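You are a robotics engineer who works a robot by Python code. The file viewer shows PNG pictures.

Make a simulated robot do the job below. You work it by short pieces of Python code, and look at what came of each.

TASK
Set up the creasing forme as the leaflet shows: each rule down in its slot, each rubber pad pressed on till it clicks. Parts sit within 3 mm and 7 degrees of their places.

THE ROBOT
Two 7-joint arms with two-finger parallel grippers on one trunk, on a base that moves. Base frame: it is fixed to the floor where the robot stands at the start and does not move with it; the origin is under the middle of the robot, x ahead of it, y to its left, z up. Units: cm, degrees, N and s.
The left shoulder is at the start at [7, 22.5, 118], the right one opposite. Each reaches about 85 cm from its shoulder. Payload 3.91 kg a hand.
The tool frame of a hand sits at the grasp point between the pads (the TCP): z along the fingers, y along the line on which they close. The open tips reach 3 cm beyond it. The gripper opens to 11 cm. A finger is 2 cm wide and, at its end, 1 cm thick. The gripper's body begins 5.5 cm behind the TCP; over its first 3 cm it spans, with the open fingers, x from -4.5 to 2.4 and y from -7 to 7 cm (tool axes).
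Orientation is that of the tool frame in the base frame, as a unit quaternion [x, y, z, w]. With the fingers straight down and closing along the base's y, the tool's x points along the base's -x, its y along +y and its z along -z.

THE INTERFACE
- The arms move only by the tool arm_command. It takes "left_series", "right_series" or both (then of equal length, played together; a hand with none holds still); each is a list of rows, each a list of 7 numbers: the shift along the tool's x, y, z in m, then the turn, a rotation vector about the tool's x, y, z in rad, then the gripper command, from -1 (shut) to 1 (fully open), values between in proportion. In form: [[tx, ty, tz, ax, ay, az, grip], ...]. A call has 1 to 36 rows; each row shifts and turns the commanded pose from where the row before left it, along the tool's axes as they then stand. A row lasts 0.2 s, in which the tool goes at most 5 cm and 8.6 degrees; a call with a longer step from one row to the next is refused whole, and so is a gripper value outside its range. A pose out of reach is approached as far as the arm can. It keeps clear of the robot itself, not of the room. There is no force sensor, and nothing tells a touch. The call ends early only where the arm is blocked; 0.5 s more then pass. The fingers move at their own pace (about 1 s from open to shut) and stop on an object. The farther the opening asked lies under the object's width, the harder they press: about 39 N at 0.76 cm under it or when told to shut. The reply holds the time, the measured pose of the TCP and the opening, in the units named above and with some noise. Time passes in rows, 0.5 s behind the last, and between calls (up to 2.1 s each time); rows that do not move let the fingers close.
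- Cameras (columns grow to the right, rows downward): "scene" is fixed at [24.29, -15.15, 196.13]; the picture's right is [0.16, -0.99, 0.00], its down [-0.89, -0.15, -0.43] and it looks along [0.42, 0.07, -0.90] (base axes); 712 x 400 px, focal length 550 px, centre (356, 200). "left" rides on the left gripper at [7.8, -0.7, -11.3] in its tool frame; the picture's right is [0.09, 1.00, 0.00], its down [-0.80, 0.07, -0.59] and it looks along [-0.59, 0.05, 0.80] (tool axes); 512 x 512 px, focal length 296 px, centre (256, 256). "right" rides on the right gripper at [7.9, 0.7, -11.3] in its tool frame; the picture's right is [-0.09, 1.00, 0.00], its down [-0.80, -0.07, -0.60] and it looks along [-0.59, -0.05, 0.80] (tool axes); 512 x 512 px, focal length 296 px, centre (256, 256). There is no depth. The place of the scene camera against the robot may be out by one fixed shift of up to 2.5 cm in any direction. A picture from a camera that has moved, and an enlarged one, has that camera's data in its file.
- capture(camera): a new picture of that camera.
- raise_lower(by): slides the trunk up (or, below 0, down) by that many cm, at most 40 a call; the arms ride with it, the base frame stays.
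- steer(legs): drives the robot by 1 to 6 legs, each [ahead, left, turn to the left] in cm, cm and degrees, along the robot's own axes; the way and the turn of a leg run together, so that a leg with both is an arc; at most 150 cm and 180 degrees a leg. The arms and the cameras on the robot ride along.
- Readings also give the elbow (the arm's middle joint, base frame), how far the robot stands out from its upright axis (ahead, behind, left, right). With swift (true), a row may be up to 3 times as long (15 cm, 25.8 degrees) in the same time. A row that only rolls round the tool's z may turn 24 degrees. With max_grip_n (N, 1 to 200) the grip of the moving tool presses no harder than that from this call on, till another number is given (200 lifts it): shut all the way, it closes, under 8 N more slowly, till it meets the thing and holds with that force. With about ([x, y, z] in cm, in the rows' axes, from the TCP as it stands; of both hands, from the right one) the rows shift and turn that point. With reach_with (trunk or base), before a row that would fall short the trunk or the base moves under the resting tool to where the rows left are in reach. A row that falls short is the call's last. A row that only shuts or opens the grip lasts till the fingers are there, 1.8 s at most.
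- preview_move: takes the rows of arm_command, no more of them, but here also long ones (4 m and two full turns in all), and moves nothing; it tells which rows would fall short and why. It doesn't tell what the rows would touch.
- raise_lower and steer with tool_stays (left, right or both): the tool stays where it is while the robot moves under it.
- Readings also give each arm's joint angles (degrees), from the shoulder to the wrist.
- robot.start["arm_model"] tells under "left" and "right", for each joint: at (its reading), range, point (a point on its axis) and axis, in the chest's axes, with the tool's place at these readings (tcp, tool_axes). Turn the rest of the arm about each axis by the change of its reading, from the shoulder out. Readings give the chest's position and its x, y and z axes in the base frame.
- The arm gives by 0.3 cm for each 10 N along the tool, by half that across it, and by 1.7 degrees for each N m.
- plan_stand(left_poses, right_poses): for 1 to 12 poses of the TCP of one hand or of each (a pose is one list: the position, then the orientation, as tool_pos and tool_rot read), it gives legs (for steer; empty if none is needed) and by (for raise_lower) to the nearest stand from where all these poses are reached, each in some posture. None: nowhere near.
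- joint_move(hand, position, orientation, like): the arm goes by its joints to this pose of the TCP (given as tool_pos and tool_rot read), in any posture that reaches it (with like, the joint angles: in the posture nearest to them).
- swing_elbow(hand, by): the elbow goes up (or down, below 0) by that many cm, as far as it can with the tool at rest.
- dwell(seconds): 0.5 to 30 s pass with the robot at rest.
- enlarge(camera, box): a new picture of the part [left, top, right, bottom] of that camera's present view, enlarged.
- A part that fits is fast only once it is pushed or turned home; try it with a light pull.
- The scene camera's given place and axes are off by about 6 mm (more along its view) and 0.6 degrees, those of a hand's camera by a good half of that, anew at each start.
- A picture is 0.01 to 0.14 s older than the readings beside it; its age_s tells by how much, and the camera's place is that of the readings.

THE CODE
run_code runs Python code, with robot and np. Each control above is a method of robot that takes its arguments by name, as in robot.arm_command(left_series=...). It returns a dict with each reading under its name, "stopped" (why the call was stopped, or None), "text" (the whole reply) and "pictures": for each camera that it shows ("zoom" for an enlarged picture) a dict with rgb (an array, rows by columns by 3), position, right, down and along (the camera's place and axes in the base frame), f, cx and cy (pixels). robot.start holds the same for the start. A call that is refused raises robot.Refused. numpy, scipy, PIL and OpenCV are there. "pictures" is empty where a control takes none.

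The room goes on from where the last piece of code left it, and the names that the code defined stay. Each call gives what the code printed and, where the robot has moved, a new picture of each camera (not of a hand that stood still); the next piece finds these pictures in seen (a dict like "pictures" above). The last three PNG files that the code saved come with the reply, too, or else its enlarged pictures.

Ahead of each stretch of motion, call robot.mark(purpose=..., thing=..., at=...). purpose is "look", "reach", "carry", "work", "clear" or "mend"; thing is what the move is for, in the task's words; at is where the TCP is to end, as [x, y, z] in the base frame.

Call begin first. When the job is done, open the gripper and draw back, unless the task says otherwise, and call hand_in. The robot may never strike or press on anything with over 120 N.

Request:
begin()

```text
The code runs in /workdir/runs/start0.
time_s: 0.0
left_tool_pos: [53.55, 25.83, 116.92]
left_tool_rot: [0.0, 1.0, 0.001, 0.0]
left_opening: 10.99
left_joint angles: [146.4, 22.3, -142.8, 76.5, -83.7, 53.7, 122.2]
left_elbow: [24.06, 32.58, 140.45]
right_tool_pos: [34.24, -49.66, 109.81]
right_tool_rot: [0.0, 1.0, 0.002, -0.002]
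right_opening: 11.03
right_joint angles: [9.4, 143.5, -20.9, 109.6, -61.9, 46.7, 106.9]
right_elbow: [4.8, -41.01, 141.7]
trunk travel left (down, up): [-67.5, 26.5]
robot x, y, heading: [0.27, 0.31, 0.0]
stands out: [58.7, 26.5, 40.6, 56.6]
chest position: [0.44, 0.01, 117.96]
chest axes: [[1.0, 0.0, -0.0033], [0.0, 1.0, 0.0009], [0.0033, -0.0009, 1.0]]
at 0 s; pictures: scene, right, left
```

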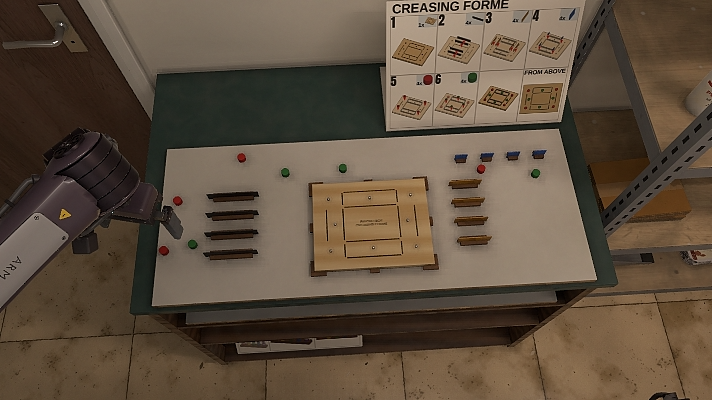

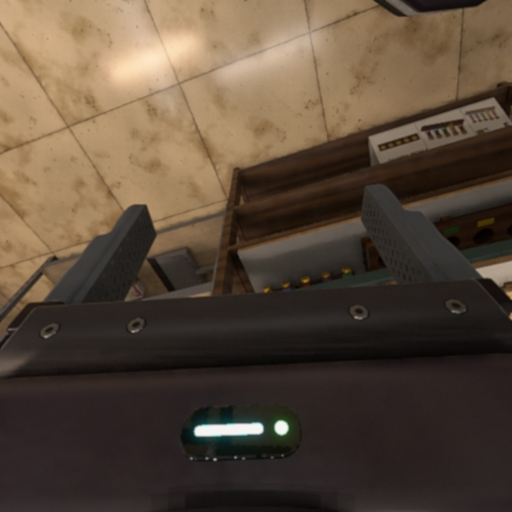

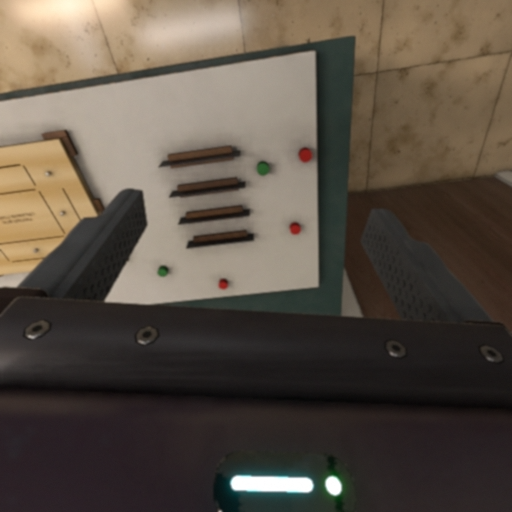

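```python
from PIL import Image
import json
print(robot.start.keys())
def save(p,name,s=1):
    im=Image.fromarray(np.asarray(p['rgb']).astype(np.uint8))
    if s!=1: im=im.resize((int(im.width*s),int(im.height*s)),Image.LANCZOS)
    im.save(name)
r=robot.enlarge(camera='scene',box=[380,0,580,135]); z=r['pictures']['zoom']; print(z['rgb'].shape,{k:v for k,v in z.items() if k!='rgb'}); save(z,'leaf.png')
r=robot.enlarge(camera='scene',box=[300,165,445,285]); z=r['pictures']['zoom']; save(z,'forme.png')
print(r['text'])
print(robot.start['arm_model'])
```

```text
dict_keys(['stopped', 'text', 'time_s', 'left_tool_pos', 'left_tool_rot', 'left_opening', 'left_joint angles', 'left_elbow', 'right_tool_pos', 'right_tool_rot', 'right_opening', 'right_joint angles', 'right_elbow', 'trunk travel left (down, up)', 'robot x, y, heading', 'stands out', 'chest position', 'chest axes', 'pictures', 'arm_model'])
(400, 712, 3) {'position': array([ 24.29, -15.15, 196.13]), 'right': array([ 0.1643, -0.9864,  0.    ]), 'down': array([-0.8921, -0.1486, -0.4268]), 'along': array([ 0.421 ,  0.0701, -0.9044]), 'f': 1628.1, 'cx': -11.4, 'cy': 592.6, 'age_s': 0.035}
3.33 times; it has an f, cx and cy of its own
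{'left': {'at': [146.37, 22.34, -142.77, 76.48, -83.73, 53.74, 122.19], 'range': [[-66.0, 170.0], [-23.0, 147.0], [-147.0, 147.0], [2.0, 144.0], [-84.0, 84.0], [-115.0, 115.0], [-172.0, 172.0]], 'point': [[6.61, 15.61, 0.03], [6.61, 22.61, 0.02], [11.2, 26.04, 6.96], [23.48, 32.91, 22.67], [49.42, 20.94, 22.61], [52.67, 26.05, 18.19], [52.7, 26.05, 12.69]], 'axis': [[0.0, -1.0, 0.0009], [-0.8345, 0.0005, 0.551], [-0.5097, -0.3808, -0.7715], [0.3382, 0.7359, -0.5866], [-0.3105, -0.5011, -0.8077], [-0.8461, 0.5329, -0.0053], [-0.0058, 0.0008, 1.0]], 'slides': [False, False, False, False, False, False, False], 'tcp': [52.78, 26.03, -0.81], 'tool_axes': [[-1.0, 0.0002, -0.0058], [0.0002, 1.0, -0.0008], [0.0058, -0.0008, -1.0]]}, 'right': {'at': [9.35, 143.54, -20.93, 109.6, -61.93, 46.71, 106.89], 'range': [[-66.0, 170.0], [-23.0, 147.0], [-147.0, 147.0], [2.0, 144.0], [-84.0, 84.0], [-115.0, 115.0], [-172.0, 172.0]], 'point': [[6.61, -15.39, 0.06], [6.61, -22.39, 0.06], [5.41, -27.73, 7.2], [4.52, -40.77, 23.76], [31.86, -44.12, 16.18], [33.48, -49.35, 11.05], [33.51, -49.36, 5.55]], 'axis': [[0.0, -1.0, 0.0009], [-0.9862, -0.0002, -0.1658], [-0.1333, -0.5936, 0.7937], [0.2603, 0.7517, 0.6059], [0.1952, -0.6556, 0.7294], [0.9569, 0.2905, 0.005], [0.0055, -0.0007, -1.0]], 'slides': [False, False, False, False, False, False, False], 'tcp': [33.58, -49.37, -7.95], 'tool_axes': [[-1.0, 0.0, -0.0055], [0.0, 1.0, -0.0007], [0.0055, -0.0007, -1.0]]}}
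at 0 s; pictures: leaf.png, forme.png
```

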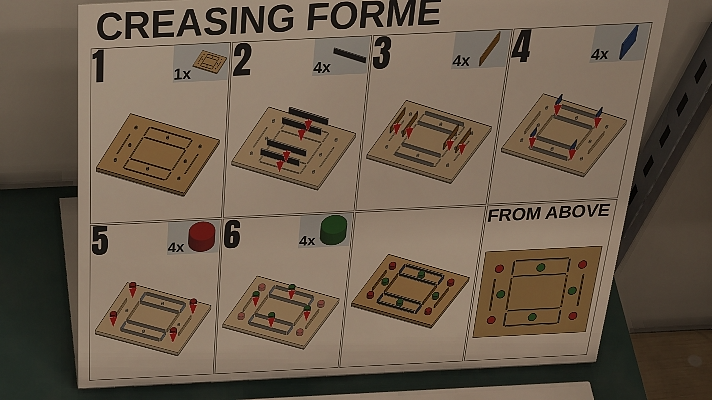

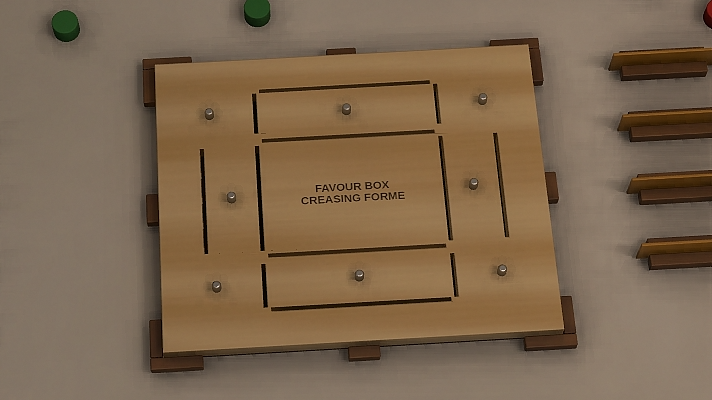

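```python
def zoom(cam,box,name=None,s=1):
    z=robot.enlarge(camera=cam,box=box)['pictures']['zoom']
    if name: save(z,name,s)
    return z
zoom('scene',[385,10,485,70],'l1.png',1.6);zoom('scene',[475,5,575,70],'l2.png',1.6);zoom('scene',[475,62,575,128],'l3.png',1.6);
```

```text
at 0 s; pictures: l1.png, l2.png, l3.png
```

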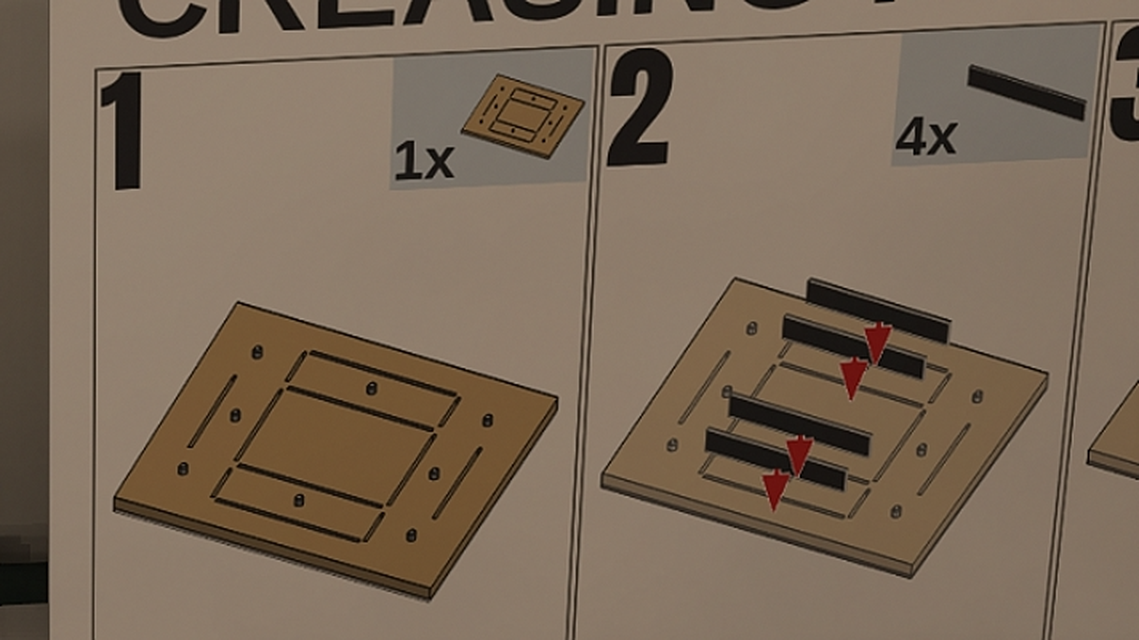

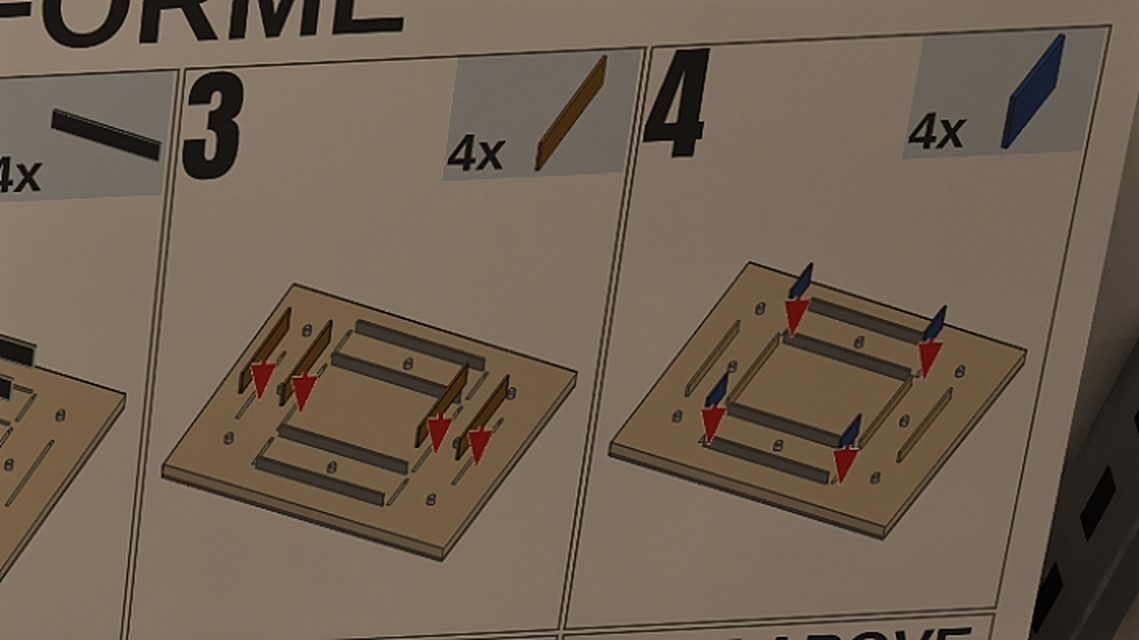

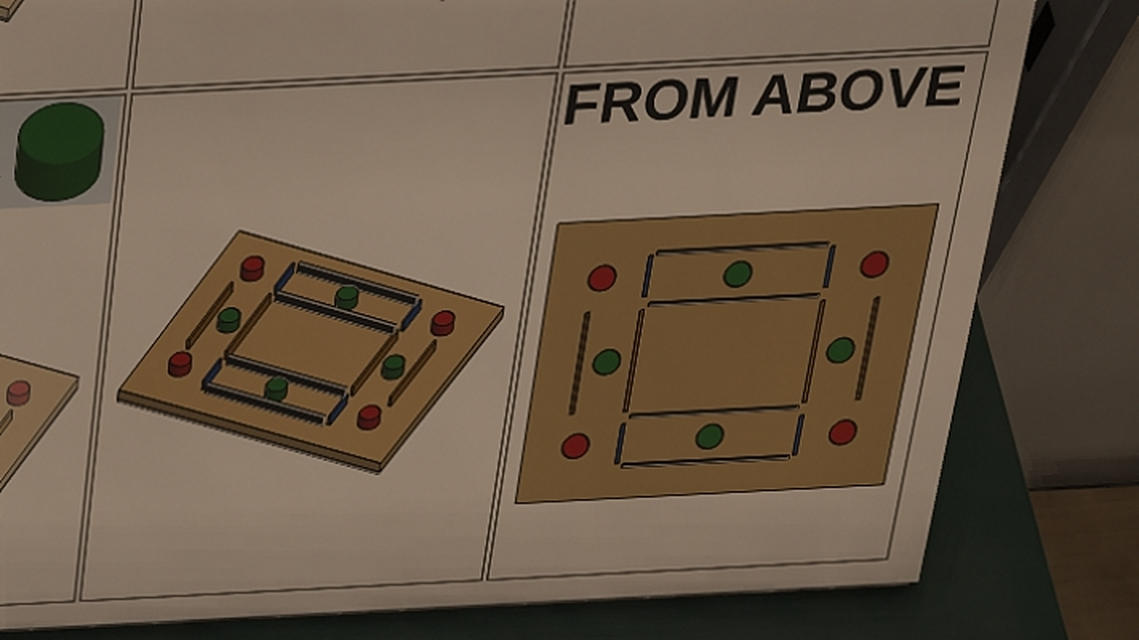

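```python
zoom('scene',[150,180,290,270],'p1.png',1.6);zoom('scene',[440,140,560,200],'p2.png',1.6);zoom('scene',[420,170,530,255],'p3.png',1.6);
```

```text
at 0 s; pictures: p1.png, p2.png, p3.png
```

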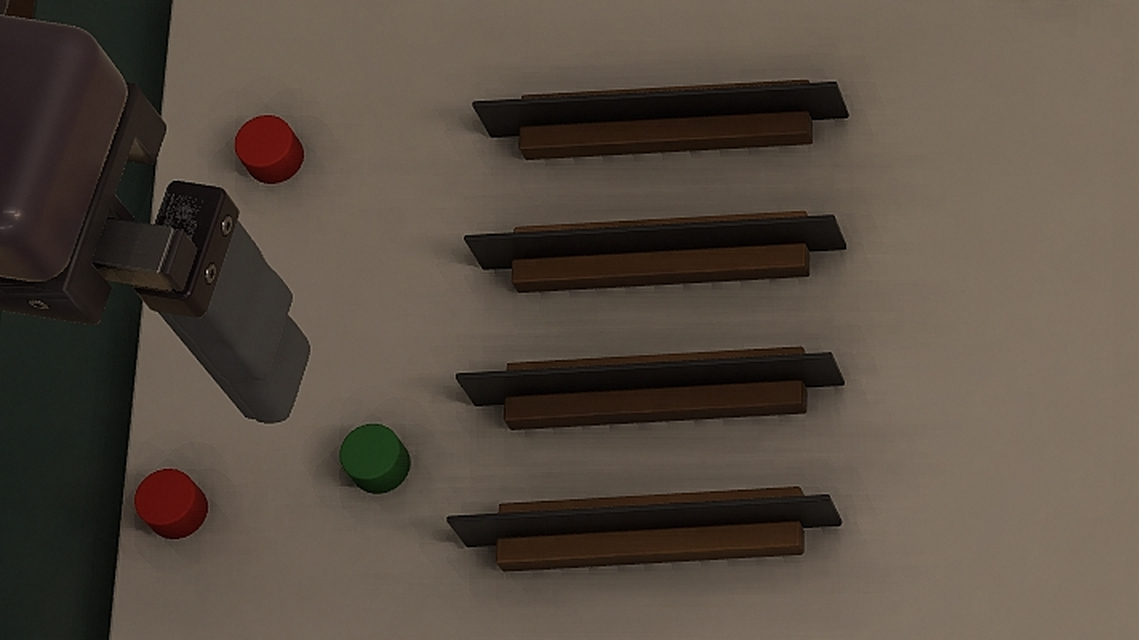

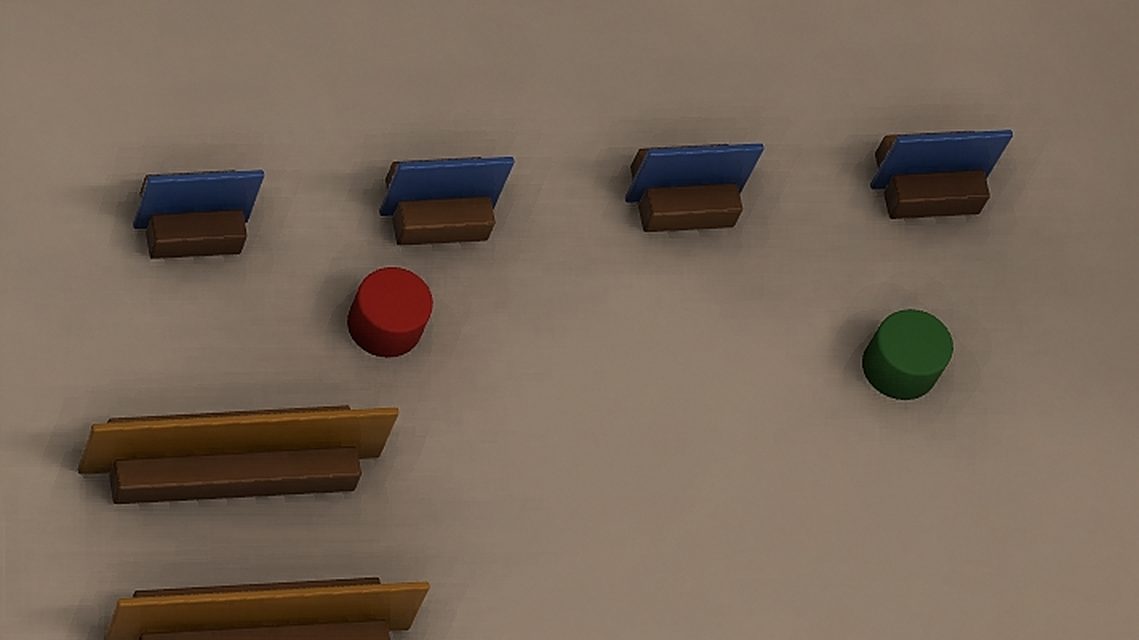

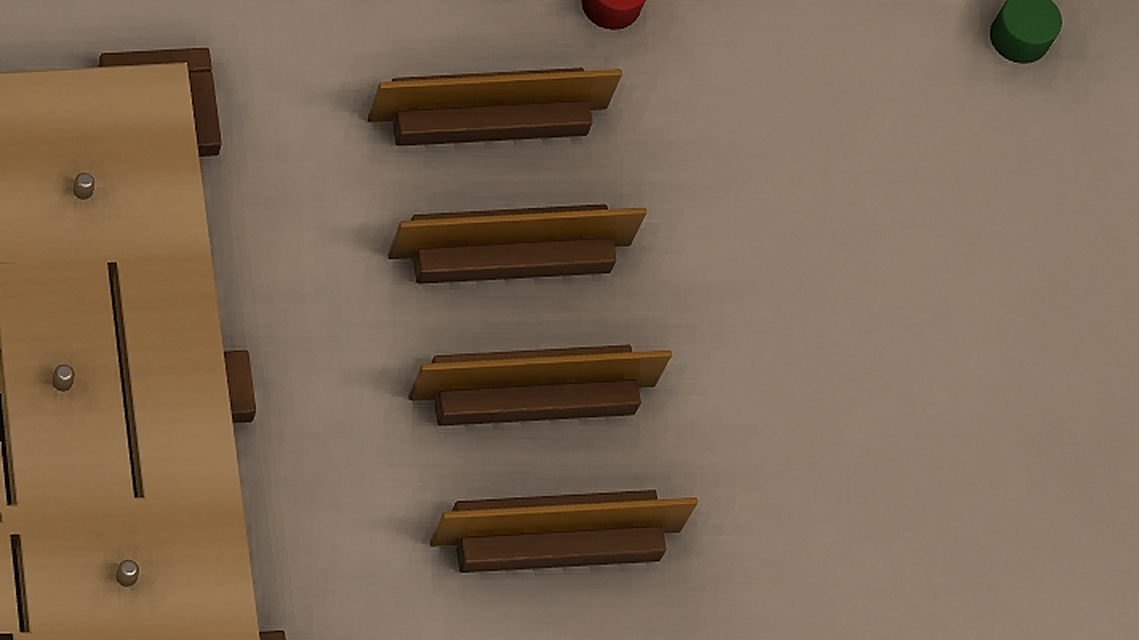

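```python
zoom('scene',[385,68,485,130],'l4.png',1.6)
zl=zoom('left',[140,100,340,300],'lz.png',2)
zl2=zoom('left',[0,110,170,280],'lz2.png',2)
print({k:v for k,v in zl.items() if k!='rgb'}, zl['rgb'].shape)
print({k:v for k,v in robot.start['pictures']['left'].items() if k!='rgb'})
print({k:v for k,v in robot.start['pictures']['right'].items() if k!='rgb'})
```

```text
{'position': array([ 45.7 ,  25.08, 128.  ]), 'right': array([-0.0876,  0.9961,  0.0018]), 'down': array([0.8028, 0.0695, 0.5922]), 'along': array([ 0.5897,  0.0533, -0.8059]), 'f': 758.1, 'cx': 297.0, 'cy': 399.4, 'age_s': 0.034} (512, 512, 3)
{'position': array([ 45.7 ,  25.08, 128.  ]), 'right': array([-0.0876,  0.9961,  0.0018]), 'down': array([0.8028, 0.0695, 0.5922]), 'along': array([ 0.5897,  0.0533, -0.8059]), 'f': 296.1, 'cx': 256.0, 'cy': 256.0, 'age_s': 0.034}
{'position': array([ 26.32, -48.85, 121.08]), 'right': array([0.089 , 0.996 , 0.0015]), 'down': array([ 0.8015, -0.0724,  0.5937]), 'along': array([ 0.5913, -0.0516, -0.8048]), 'f': 296.1, 'cx': 256.0, 'cy': 256.0, 'age_s': 0.049}
at 0 s; pictures: l4.png, lz.png, lz2.png
```

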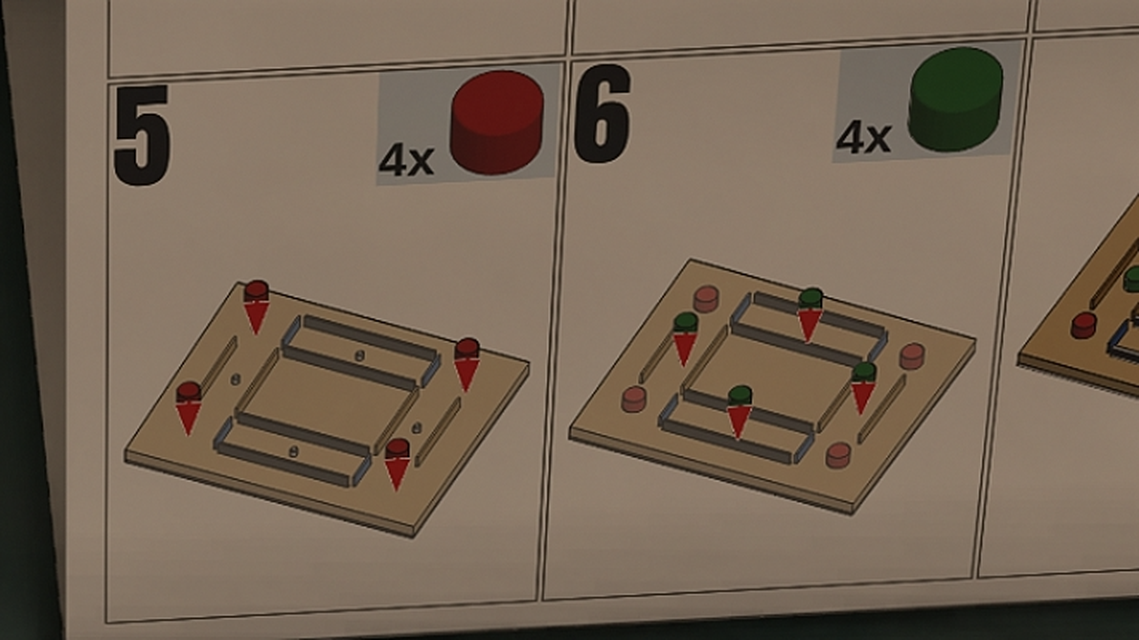

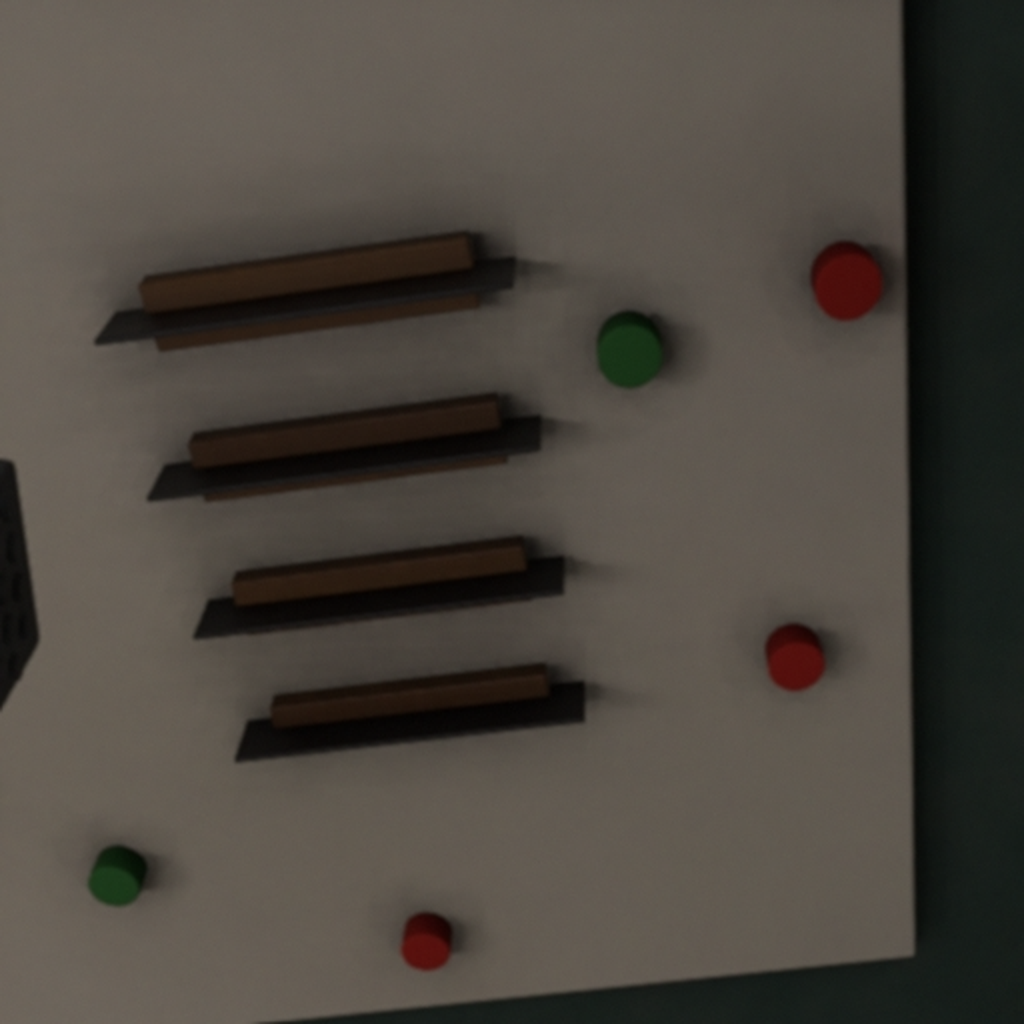

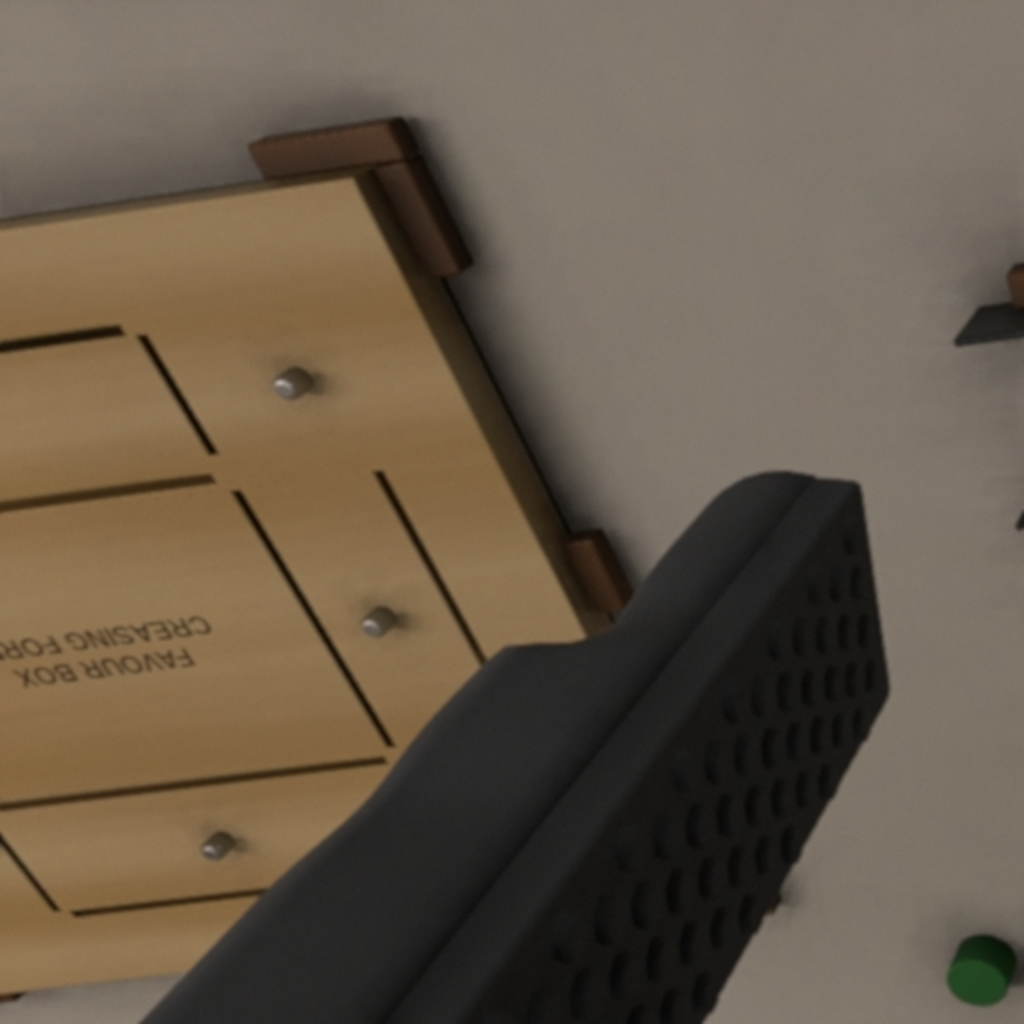

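```python
from scipy.spatial.transform import Rotation as Rot
from scipy.optimize import least_squares
import cv2
def ray(p,u,v):
    d=np.array(p['along'])+np.array(p['right'])*(u-p['cx'])/p['f']+np.array(p['down'])*(v-p['cy'])/p['f']
    return np.array(p['position'],float),d/np.linalg.norm(d)
def onz(p,u,v,z):
    o,d=ray(p,u,v); return o+d*(z-o[2])/d[2]
def proj(p,X):
    X=np.asarray(X,float)-np.array(p['position']); w=X@np.array(p['along'])
    return np.stack([p['cx']+p['f']*(X@np.array(p['right']))/w,p['cy']+p['f']*(X@np.array(p['down']))/w],-1)
def tri(rays):
    A=np.zeros((3,3));b=np.zeros(3)
    for o,d in rays:
        M=np.eye(3)-np.outer(d,d);A+=M;b+=M@o
    X=np.linalg.solve(A,b)
    return X,[np.linalg.norm(np.cross(X-o,d)) for o,d in rays]
zp1=zoom('scene',[150,180,290,270]); zf=zoom('scene',[300,165,445,285])
prs=[('red near top',(168,497),(847,285)),('green top',(372,451),(630,354)),('red far top',(266,142),(796,663)),
('r0 top L',(447,517),(514,287)),('r0 top R',(831,495),(96,344)),('r0 bot L',(465,546),(515,259)),('r0 bot R',(841,524),(117,312)),
('r3 top L',(473,102),(584,720)),('r3 top R',(836,83),(236,761)),('r3 bot L',(491,136),(584,683)),('r3 bot R',(848,117),(247,722))]
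for n,a,b in prs:
    X,e=tri([ray(zp1,a[0]/1.6,a[1]/1.6),ray(zl,b[0]/2,b[1]/2)]); print(n,X.round(2),np.round(e,2))
for n,a,b in [('board corner',(163,352),(355,178)),('pin',(216,285),(286,386)),('pinL',(231,195),(372,626)),('pinfar',(346,107),(212,850)),('slot',(206,254),(378,472))]:
    X,e=tri([ray(zf,*a),ray(zl2,b[0]/2,b[1]/2)]); print(n,X.round(2),np.round(e,2))
```

```text
red near top [59.57 34.37 80.15] [0.52 0.52]
green top [61.39 27.62 82.63] [0.59 0.59]
red far top [70.19 33.51 85.05] [0.86 0.86]
r0 top L [59.14 24.08 84.31] [0.57 0.57]
r0 top R [61.28 12.44 85.77] [0.59 0.59]
r0 bot L [59.02 24.02 82.09] [0.58 0.58]
r0 bot R [61.17 12.47 83.45] [0.57 0.57]
r3 top L [71.93 26.78 86.69] [0.83 0.83]
r3 top R [74.39 15.62 86.84] [0.81 0.81]
r3 bot L [71.94 26.78 84.31] [0.87 0.87]
r3 bot R [74.34 15.58 84.56] [0.83 0.83]
board corner [58.66 -0.7  85.76] [0.51 0.51]
pin [63.32 -3.21 86.72] [0.58 0.58]
pinL [69.53 -2.98 86.95] [0.64 0.64]
pinfar [76.88 -9.3  87.27] [0.69 0.69]
slot [65.58 -2.09 86.12] [0.65 0.65]
at 0 s; pictures: 013_zoom.png, 014_zoom.png
```

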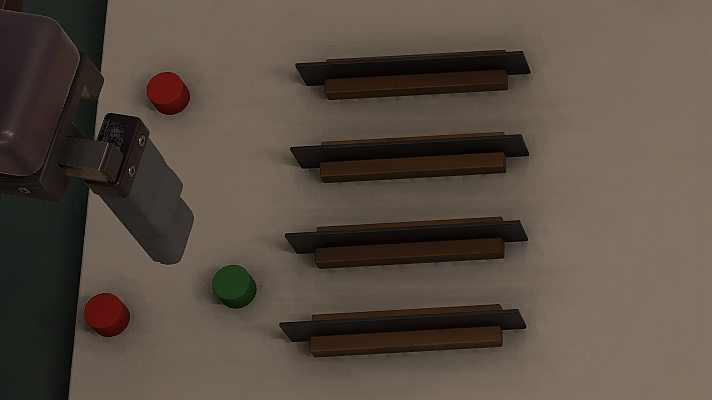

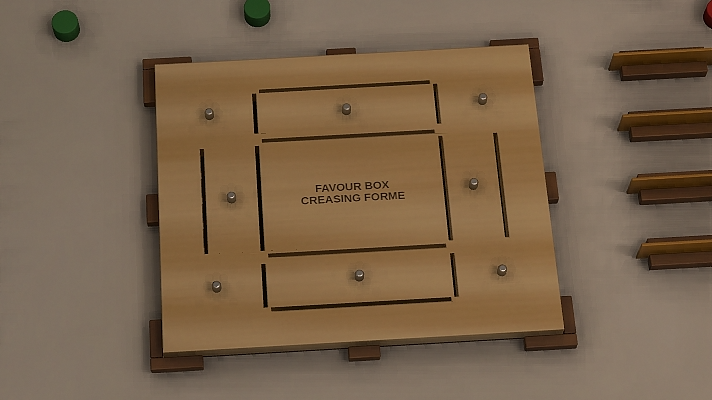

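```python
for i in range(4):
    r=robot.capture(camera='left'); p=r['pictures']['left']
    print(r.keys() if i==0 else '', p['position'],p['along'],p['right'],p['age_s'])
print(r['text'])
zA=zoom('scene',[303,170,421,236],'zA.png',2); zB=zoom('scene',[325,212,443,278],'zB.png',2)
print(zA['f'],zA['cx'],zA['cy'])
```

```text
dict_keys(['stopped', 'text', 'taken', 'pictures']) [ 45.7   25.08 128.  ] [ 0.5897  0.0533 -0.8059] [-0.0876  0.9961  0.0018] 0.034
 [ 45.7   25.08 128.  ] [ 0.5897  0.0533 -0.8059] [-0.0876  0.9961  0.0018] 0.034
 [ 45.7   25.08 128.  ] [ 0.5897  0.0533 -0.8059] [-0.0876  0.9961  0.0018] 0.034
 [ 45.7   25.08 128.  ] [ 0.5897  0.0533 -0.8059] [-0.0876  0.9961  0.0018] 0.034
taken
3315.6 319.8 181.9
at 0 s; pictures: zA.png, zB.png
```

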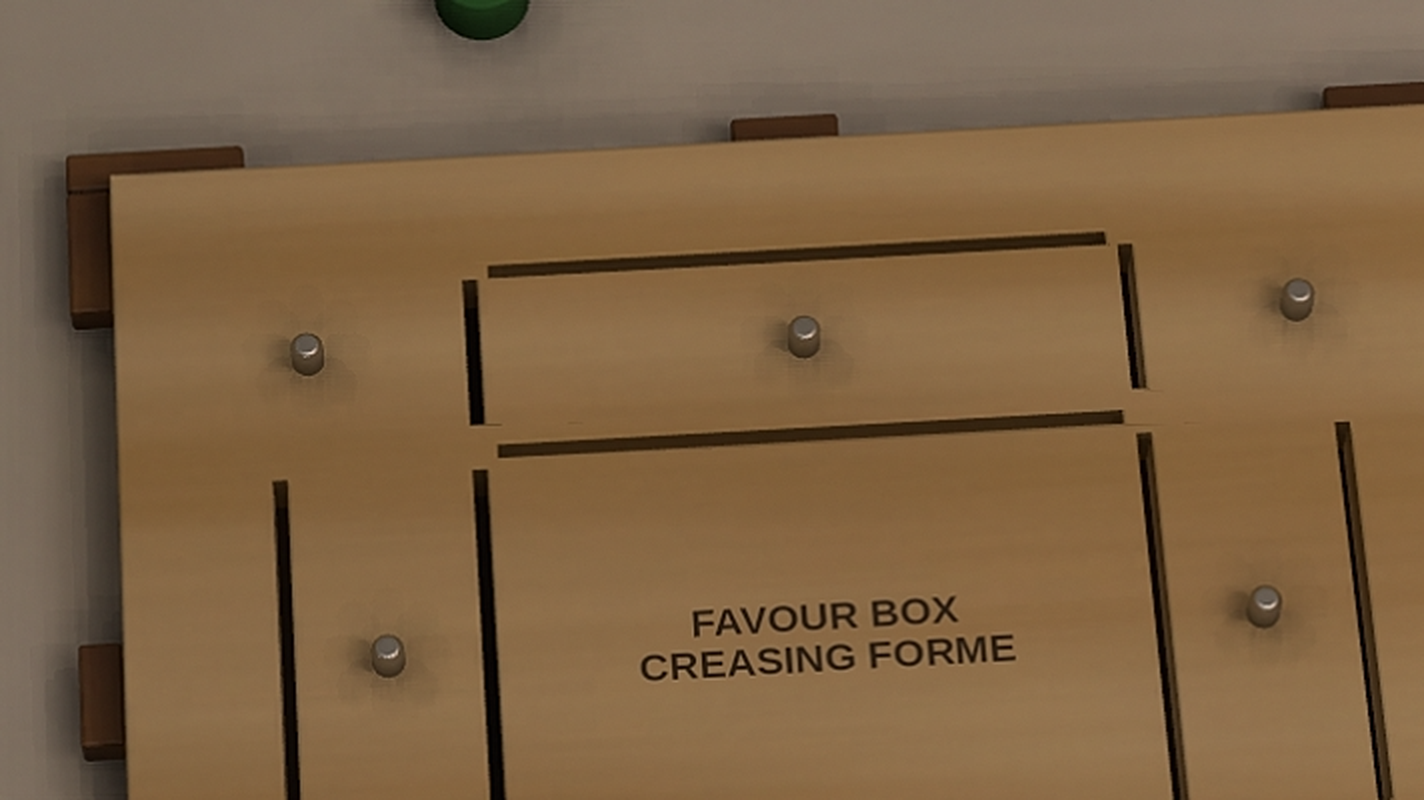

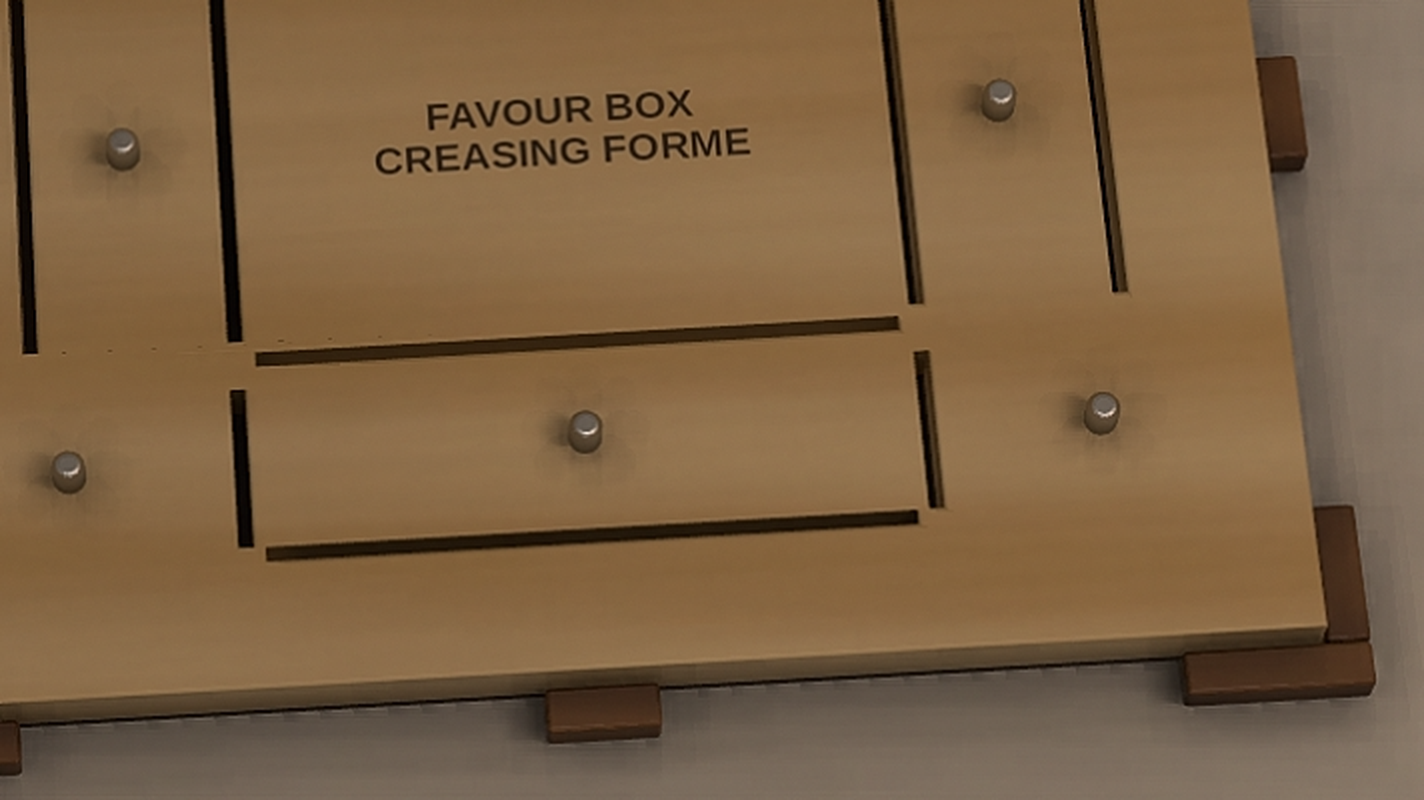

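```python
import pickle,os,time
tiles=[]
for v0 in (135,190,245):
    for u0 in (145,245,345,445):
        z=zoom('scene',[u0,v0,u0+118,v0+66]); tiles.append(z)
S0=robot.start['pictures']['scene']
K=6.0
MW,MH=int(712*K),int(400*K)
mos=np.zeros((MH,MW,3),np.float32);wt=np.zeros((MH,MW),np.float32)
fM=S0['f']*K
for z in tiles:
    s=fM/z['f']
    # continuous coords: pixel i covers [i,i+1); centre i+0.5
    A=np.array([[s,0,356*K-s*z['cx']+0.5*s-0.5],[0,s,200*K-s*z['cy']+0.5*s-0.5]])
    w=np.zeros(z['rgb'].shape[:2],np.float32);w[4:-4,4:-4]=1;w=cv2.GaussianBlur(w,(0,0),2)*w
    im=cv2.warpAffine(z['rgb'].astype(np.float32),A,(MW,MH),flags=cv2.INTER_CUBIC);ww=cv2.warpAffine(w,A,(MW,MH))
    mos+=im*ww[...,None];wt+=ww
mos/=np.maximum(wt,1e-6)[...,None]
SM={k:S0[k] for k in ('position','right','down','along')};SM.update(f=fM,cx=356*K,cy=200*K,rgb=np.clip(mos,0,255).astype(np.uint8))
print(S0['f'],S0['cx'],S0['cy'],[ (z['f'],z['cx'],z['cy']) for z in tiles[:5]])
Image.fromarray(SM['rgb'][800:1900,850:3400]).resize((1530,660),Image.LANCZOS).save('mos.png')
for n,uv in [('nl',(163,352)),('nr',(564,329)),('fr',(528,44)),('fl',(155,64))]:
    print(n,onz(zf,*uv,86).round(2))
pickle.dump(dict(SM=SM,tiles=tiles),open('scene0.pkl','wb'))
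```

```text
549.5 356.0 200.0 [(3315.6, 1273.2, 393.1), (3315.6, 669.8, 393.1), (3315.6, 66.4, 393.1), (3315.6, -537.0, 393.1), (3315.6, 1273.2, 61.2)]
nl [58.05 -0.76 86.  ]
nr [ 63.68 -25.4   86.  ]
fr [ 83.45 -20.89  86.  ]
fl [77.81  3.74 86.  ]
at 0 s; pictures: mos.png
```

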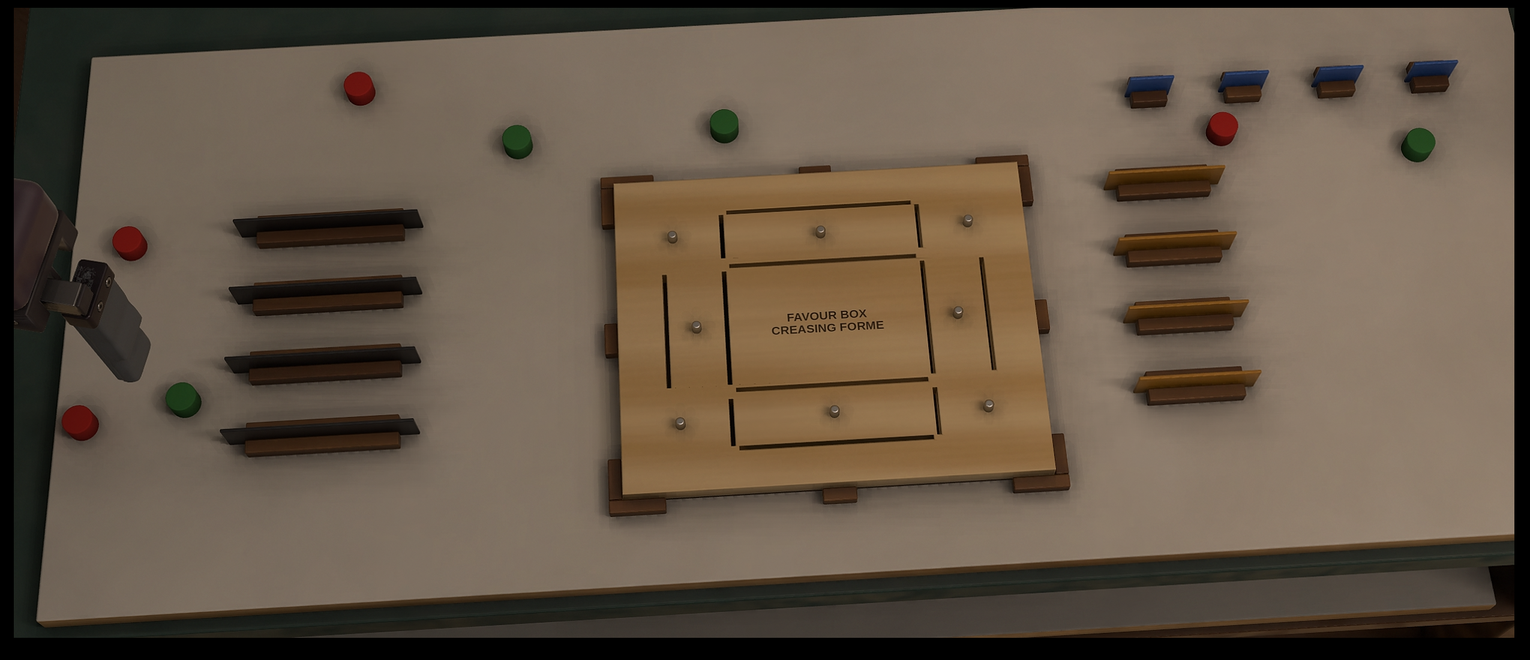

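```python
from scipy.ndimage import map_coordinates, gaussian_filter, gaussian_filter1d
def Rz(a):
    a=np.radians(a);return np.array([[np.cos(a),-np.sin(a),0],[np.sin(a),np.cos(a),0],[0,0,1]])
def rect(p,c,yaw,xr,yr,res,z=0):
    xs=np.arange(xr[1],xr[0],-res);ys=np.arange(yr[1],yr[0],-res)
    X,Y=np.meshgrid(xs,ys,indexing='ij')
    P=np.stack([X,Y,np.full_like(X,z)],-1)@Rz(yaw).T+c
    uv=proj(p,P).astype(np.float32)-0.5
    return cv2.remap(np.ascontiguousarray(p['rgb']).astype(np.uint8),uv[...,0],uv[...,1],cv2.INTER_CUBIC)
cs=np.array([onz(zf,*uv,87.2) for uv in [(163,352),(564,329),(528,44),(155,64)]])
c0=cs.mean(0);print(c0,np.linalg.norm(cs-np.roll(cs,1,0),axis=1))
im=rect(SM,c0,12.85,(-11,11),(-14,14),0.02)
Image.fromarray(im).save('rect.png')
```

```text
[ 70.24330871 -10.87454359  87.2       ] [20.05065409 24.99697337 20.05852858 24.98884277]
at 0 s; pictures: rect.png
```

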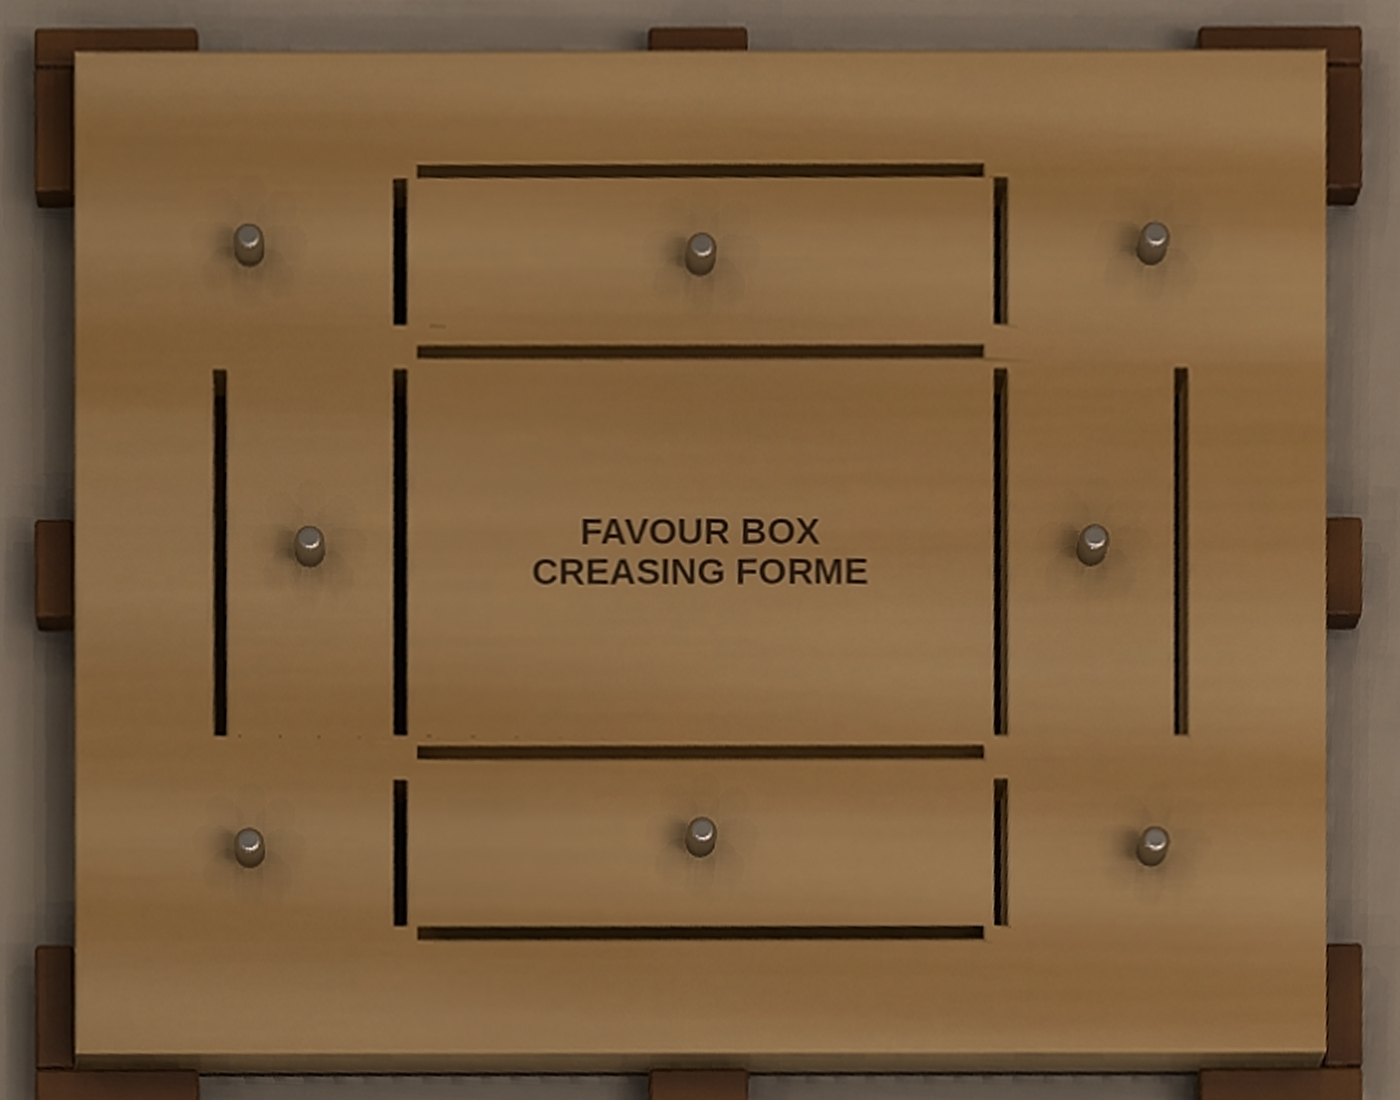

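```python
def gray(p):
    if '_g' not in p:
        a=np.asarray(p['rgb']).astype(np.float32); p['_g']=a@np.array([0.4,0.45,0.15],np.float32)
    return p['_g']
def meas_edge(p,A,B,pol=0,inside=None,w=5,n=6,trim=0.1,g=None,minc=1.5,sig=1.0):
    """edge points near the projection of 3D segment AB. pol=+1: side of 'inside' point is brighter; -1 darker."""
    g=gray(p) if g is None else g
    A=np.asarray(A,float);B=np.asarray(B,float)
    out=[]
    ts=np.linspace(trim,1-trim,n+1)
    for t0,t1 in zip(ts[:-1],ts[1:]):
        P0=A+(B-A)*t0;P1=A+(B-A)*t1
        if min((P0-p['position'])@p['along'],(P1-p['position'])@p['along'])<1: continue
        a,b=proj(p,P0),proj(p,P1); L=np.linalg.norm(b-a)
        if L<0.7: continue
        d=(b-a)/L;nn=np.array([-d[1],d[0]])
        if inside is not None and (proj(p,(P0+P1)/2+inside*0.02)-(a+b)/2)@nn<0: nn=-nn
        s=np.arange(-w-3,w+3.01,0.25);m=np.linspace(0,1,max(3,min(int(L),40)))
        pts=a+(b-a)*m[:,None,None]+nn*s[None,:,None]
        if pts[...,0].min()<1 or pts[...,1].min()<1 or pts[...,0].max()>g.shape[1]-1 or pts[...,1].max()>g.shape[0]-1: continue
        if 'mask' in p and p['mask'][pts[...,1].astype(int),pts[...,0].astype(int)].any(): continue
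        pr=map_coordinates(g,[pts[...,1]-0.5,pts[...,0]-0.5],order=1).mean(0)
        dg=gaussian_filter1d(pr,sig*4,order=1,mode='nearest')*4
        e=np.abs(dg) if pol==0 else dg*pol
        e2=e.copy();e2[np.abs(s)>w]=-1e9;i=np.argmax(e2)
        if e[i]<minc or abs(s[i])>w-0.3: continue
        den=e[i-1]-2*e[i]+e[i+1]
        o=s[i]+(0.125*(e[i-1]-e[i+1])/den if den<0 else 0)
        out.append(((a+b)/2+nn*o,e[i]))
    return out
def line_res(p,A,B,uv):
    o=np.array(p['position']);N=np.cross(A-o,B-o)
    n=np.array([N@p['right'],N@p['down'],N@p['along']]);uv=np.atleast_2d(uv)
    return (n[0]*(uv[:,0]-p['cx'])+n[1]*(uv[:,1]-p['cy'])+n[2]*p['f'])/np.hypot(n[0],n[1])
def adj(p,dt,dr):
    R=Rot.from_rotvec(dr).as_matrix();q=dict(p)
    q['position']=np.array(p['position'])+dt
    for k in ('right','down','along'): q[k]=R@np.array(p[k])
    return q
def ortho(p):
    M=np.array([p['right'],p['down'],p['along']],float);U,_,V=np.linalg.svd(M);M=U@V
    p['right'],p['down'],p['along']=M; p['position']=np.array(p['position'],float);return p
ortho(SM)
G=dict(xi=4.0,xo=7.6,yi=6.0,yo=9.6,hk=5.66,hb=3.65,xc=6.0,hc=1.45,w=0.14,bx=10.0,by=12.5)
def slots(G):
    S={}
    for i,x in enumerate([-G['xo'],-G['xi'],G['xi'],G['xo']]): S['k%d'%i]=(x,0,G['w'],G['hk'])
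    for i,y in enumerate([G['yo'],G['yi'],-G['yi'],-G['yo']]): S['b%d'%i]=(0,y,G['hb'],G['w'])
    for i,(x,y) in enumerate([(1,1),(-1,1),(1,-1),(-1,-1)]): S['c%d'%i]=(x*G['xc'],y*G['yi'],G['hc'],G['w'])
    return S
def rect_edges(x,y,hx,hy,z=0):
    return [(np.array([x-hx,y-hy,z]),np.array([x-hx,y+hy,z]),np.array([1.,0,0])),(np.array([x+hx,y-hy,z]),np.array([x+hx,y+hy,z]),np.array([-1.,0,0])),
            (np.array([x-hx,y-hy,z]),np.array([x+hx,y-hy,z]),np.array([0,1.,0])),(np.array([x-hx,y+hy,z]),np.array([x+hx,y+hy,z]),np.array([0,-1.,0]))]
def board_edges(G):
    E={}
    for k,s in slots(G).items():
        for j,e in enumerate(rect_edges(*s)): E[(k,j)]=e+(-1,)
    for j,e in enumerate(rect_edges(0,0,G['bx'],G['by'])): E[('B',j)]=e+(0,)
    return E
def B2W(P,bp): return np.asarray(P)@Rz(bp[3]).T+bp[:3]
bp=np.r_[c0,12.85]
gg=np.log(gray(SM)+25)*60
obs={}
for k,(A,B,ins,pol) in board_edges(G).items():
    L=np.linalg.norm(A-B)
    m=meas_edge(SM,B2W(A,bp),B2W(B,bp),pol,Rz(bp[3])@ins,w=2.5,n=max(1,int(L/1.5)),trim=0.25 if L<1 else 0.08,sig=0.7)
    if m: obs[k]=np.array([x[0] for x in m])
keys=['xi','xo','yi','yo','hk','hb','xc','hc','w','bx']
def f(x):
    g=dict(G);g.update(zip(keys,x[7:]));E=board_edges(g);b=x[:4];p=adj(SM,0,np.r_[x[4:6],0])
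    return np.concatenate([line_res(p,B2W(E[k][0],b),B2W(E[k][1],b),o) for k,o in obs.items()]+[[x[6]]])
x0=np.r_[bp,0,0,0,[G[k] for k in keys]]
s=least_squares(f,x0,loss='soft_l1',f_scale=0.3);print(s.x[:4],np.degrees(s.x[4:6]),dict(zip(keys,s.x[7:].round(3))),np.std(s.fun))
i=0
for k,o in obs.items():
    print(k,np.round(s.fun[i:i+len(o)].mean(),2),end='; ');i+=len(o)
```

```text
[ 70.60777406 -10.43945271  87.41337374  12.85748758] [ 0.2342414  -0.21410962] {'xi': np.float64(4.012), 'xo': np.float64(7.633), 'yi': np.float64(6.004), 'yo': np.float64(9.607), 'hk': np.float64(5.663), 'hb': np.float64(3.672), 'xc': np.float64(6.022), 'hc': np.float64(1.468), 'w': np.float64(0.135), 'bx': np.float64(10.027)} 0.20673084353477678
('k0', 0) 0.12; ('k0', 1) 0.12; ('k0', 2) -0.29; ('k0', 3) 0.0; ('k1', 0) -0.09; ('k1', 1) 0.06; ('k1', 2) -0.01; ('k1', 3) -0.03; ('k2', 0) -0.08; ('k2', 1) 0.05; ('k2', 2) -0.0; ('k2', 3) -0.07; ('k3', 0) 0.2; ('k3', 1) 0.09; ('k3', 2) 0.05; ('k3', 3) -0.09; ('b0', 0) 0.2; ('b0', 1) 0.01; ('b0', 2) -0.16; ('b0', 3) 0.38; ('b1', 0) 0.32; ('b1', 1) 0.12; ('b1', 2) -0.05; ('b1', 3) 0.12; ('b2', 0) -0.05; ('b2', 1) 0.05; ('b2', 2) 0.09; ('b2', 3) -0.04; ('b3', 0) -0.05; ('b3', 1) 0.17; ('b3', 2) 0.15; ('b3', 3) -0.04; ('c0', 0) 0.17; ('c0', 1) 0.15; ('c0', 2) -0.1; ('c0', 3) 0.05; ('c1', 0) 0.23; ('c1', 1) -0.03; ('c1', 2) -0.03; ('c1', 3) 0.16; ('c2', 0) 0.02; ('c2', 1) 0.36; ('c2', 2) 0.15; ('c2', 3) 0.04; ('c3', 0) 0.16; ('c3', 1) 0.25; ('c3', 2) -0.01; ('c3', 3) -0.05; ('B', 0) -0.14; ('B', 1) -0.35; ('B', 2) -0.04; ('B', 3) -0.06;
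at 0 s; pictures: none, as the robot has not moved
```

```python
keys=['hk','hb','hc','w']
def f(x):
    g=dict(G);g.update(zip(keys,x[6:]));E=board_edges(g);b=x[:4];p=adj(SM,0,np.r_[x[4:6],0])
    return np.concatenate([line_res(p,B2W(E[k][0],b),B2W(E[k][1],b),o) for k,o in obs.items()])
s=least_squares(f,np.r_[bp,0,0,[G[k] for k in keys]],loss='soft_l1',f_scale=0.3);print(s.x[:4],np.degrees(s.x[4:6]),dict(zip(keys,s.x[6:].round(3))),np.std(s.fun))
G.update(hk=5.66,hb=3.66,hc=1.46,w=0.135)
bpS=s.x[:4].copy();SM1=adj(SM,0,np.r_[s.x[4:6],0]);obsS=obs
def crop(p,box,name,s=1,gam=0.7,grid=None):
    a=np.asarray(p['rgb'])[box[1]:box[3],box[0]:box[2]].astype(float)
    a=(255*(a/max(a.max(),1))**gam).astype(np.uint8)
    Image.fromarray(a).resize((int(a.shape[1]*s),int(a.shape[0]*s)),Image.BICUBIC).save(name)
crop(SM,(1200,1360,1580,1580),'c1.png',4,0.5);crop(SM,(2700,1280,2980,1490),'c2.png',4,0.6);crop(SM,(2700,880,3000,1060),'c3.png',5,0.6)
```

```text
[ 69.83687929 -10.72289933  87.11854637  12.88172958] [0.08636516 0.18249299] {'hk': np.float64(5.662), 'hb': np.float64(3.66), 'hc': np.float64(1.463), 'w': np.float64(0.135)} 0.26324702784245285
at 0 s; pictures: c1.png, c2.png, c3.png
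```

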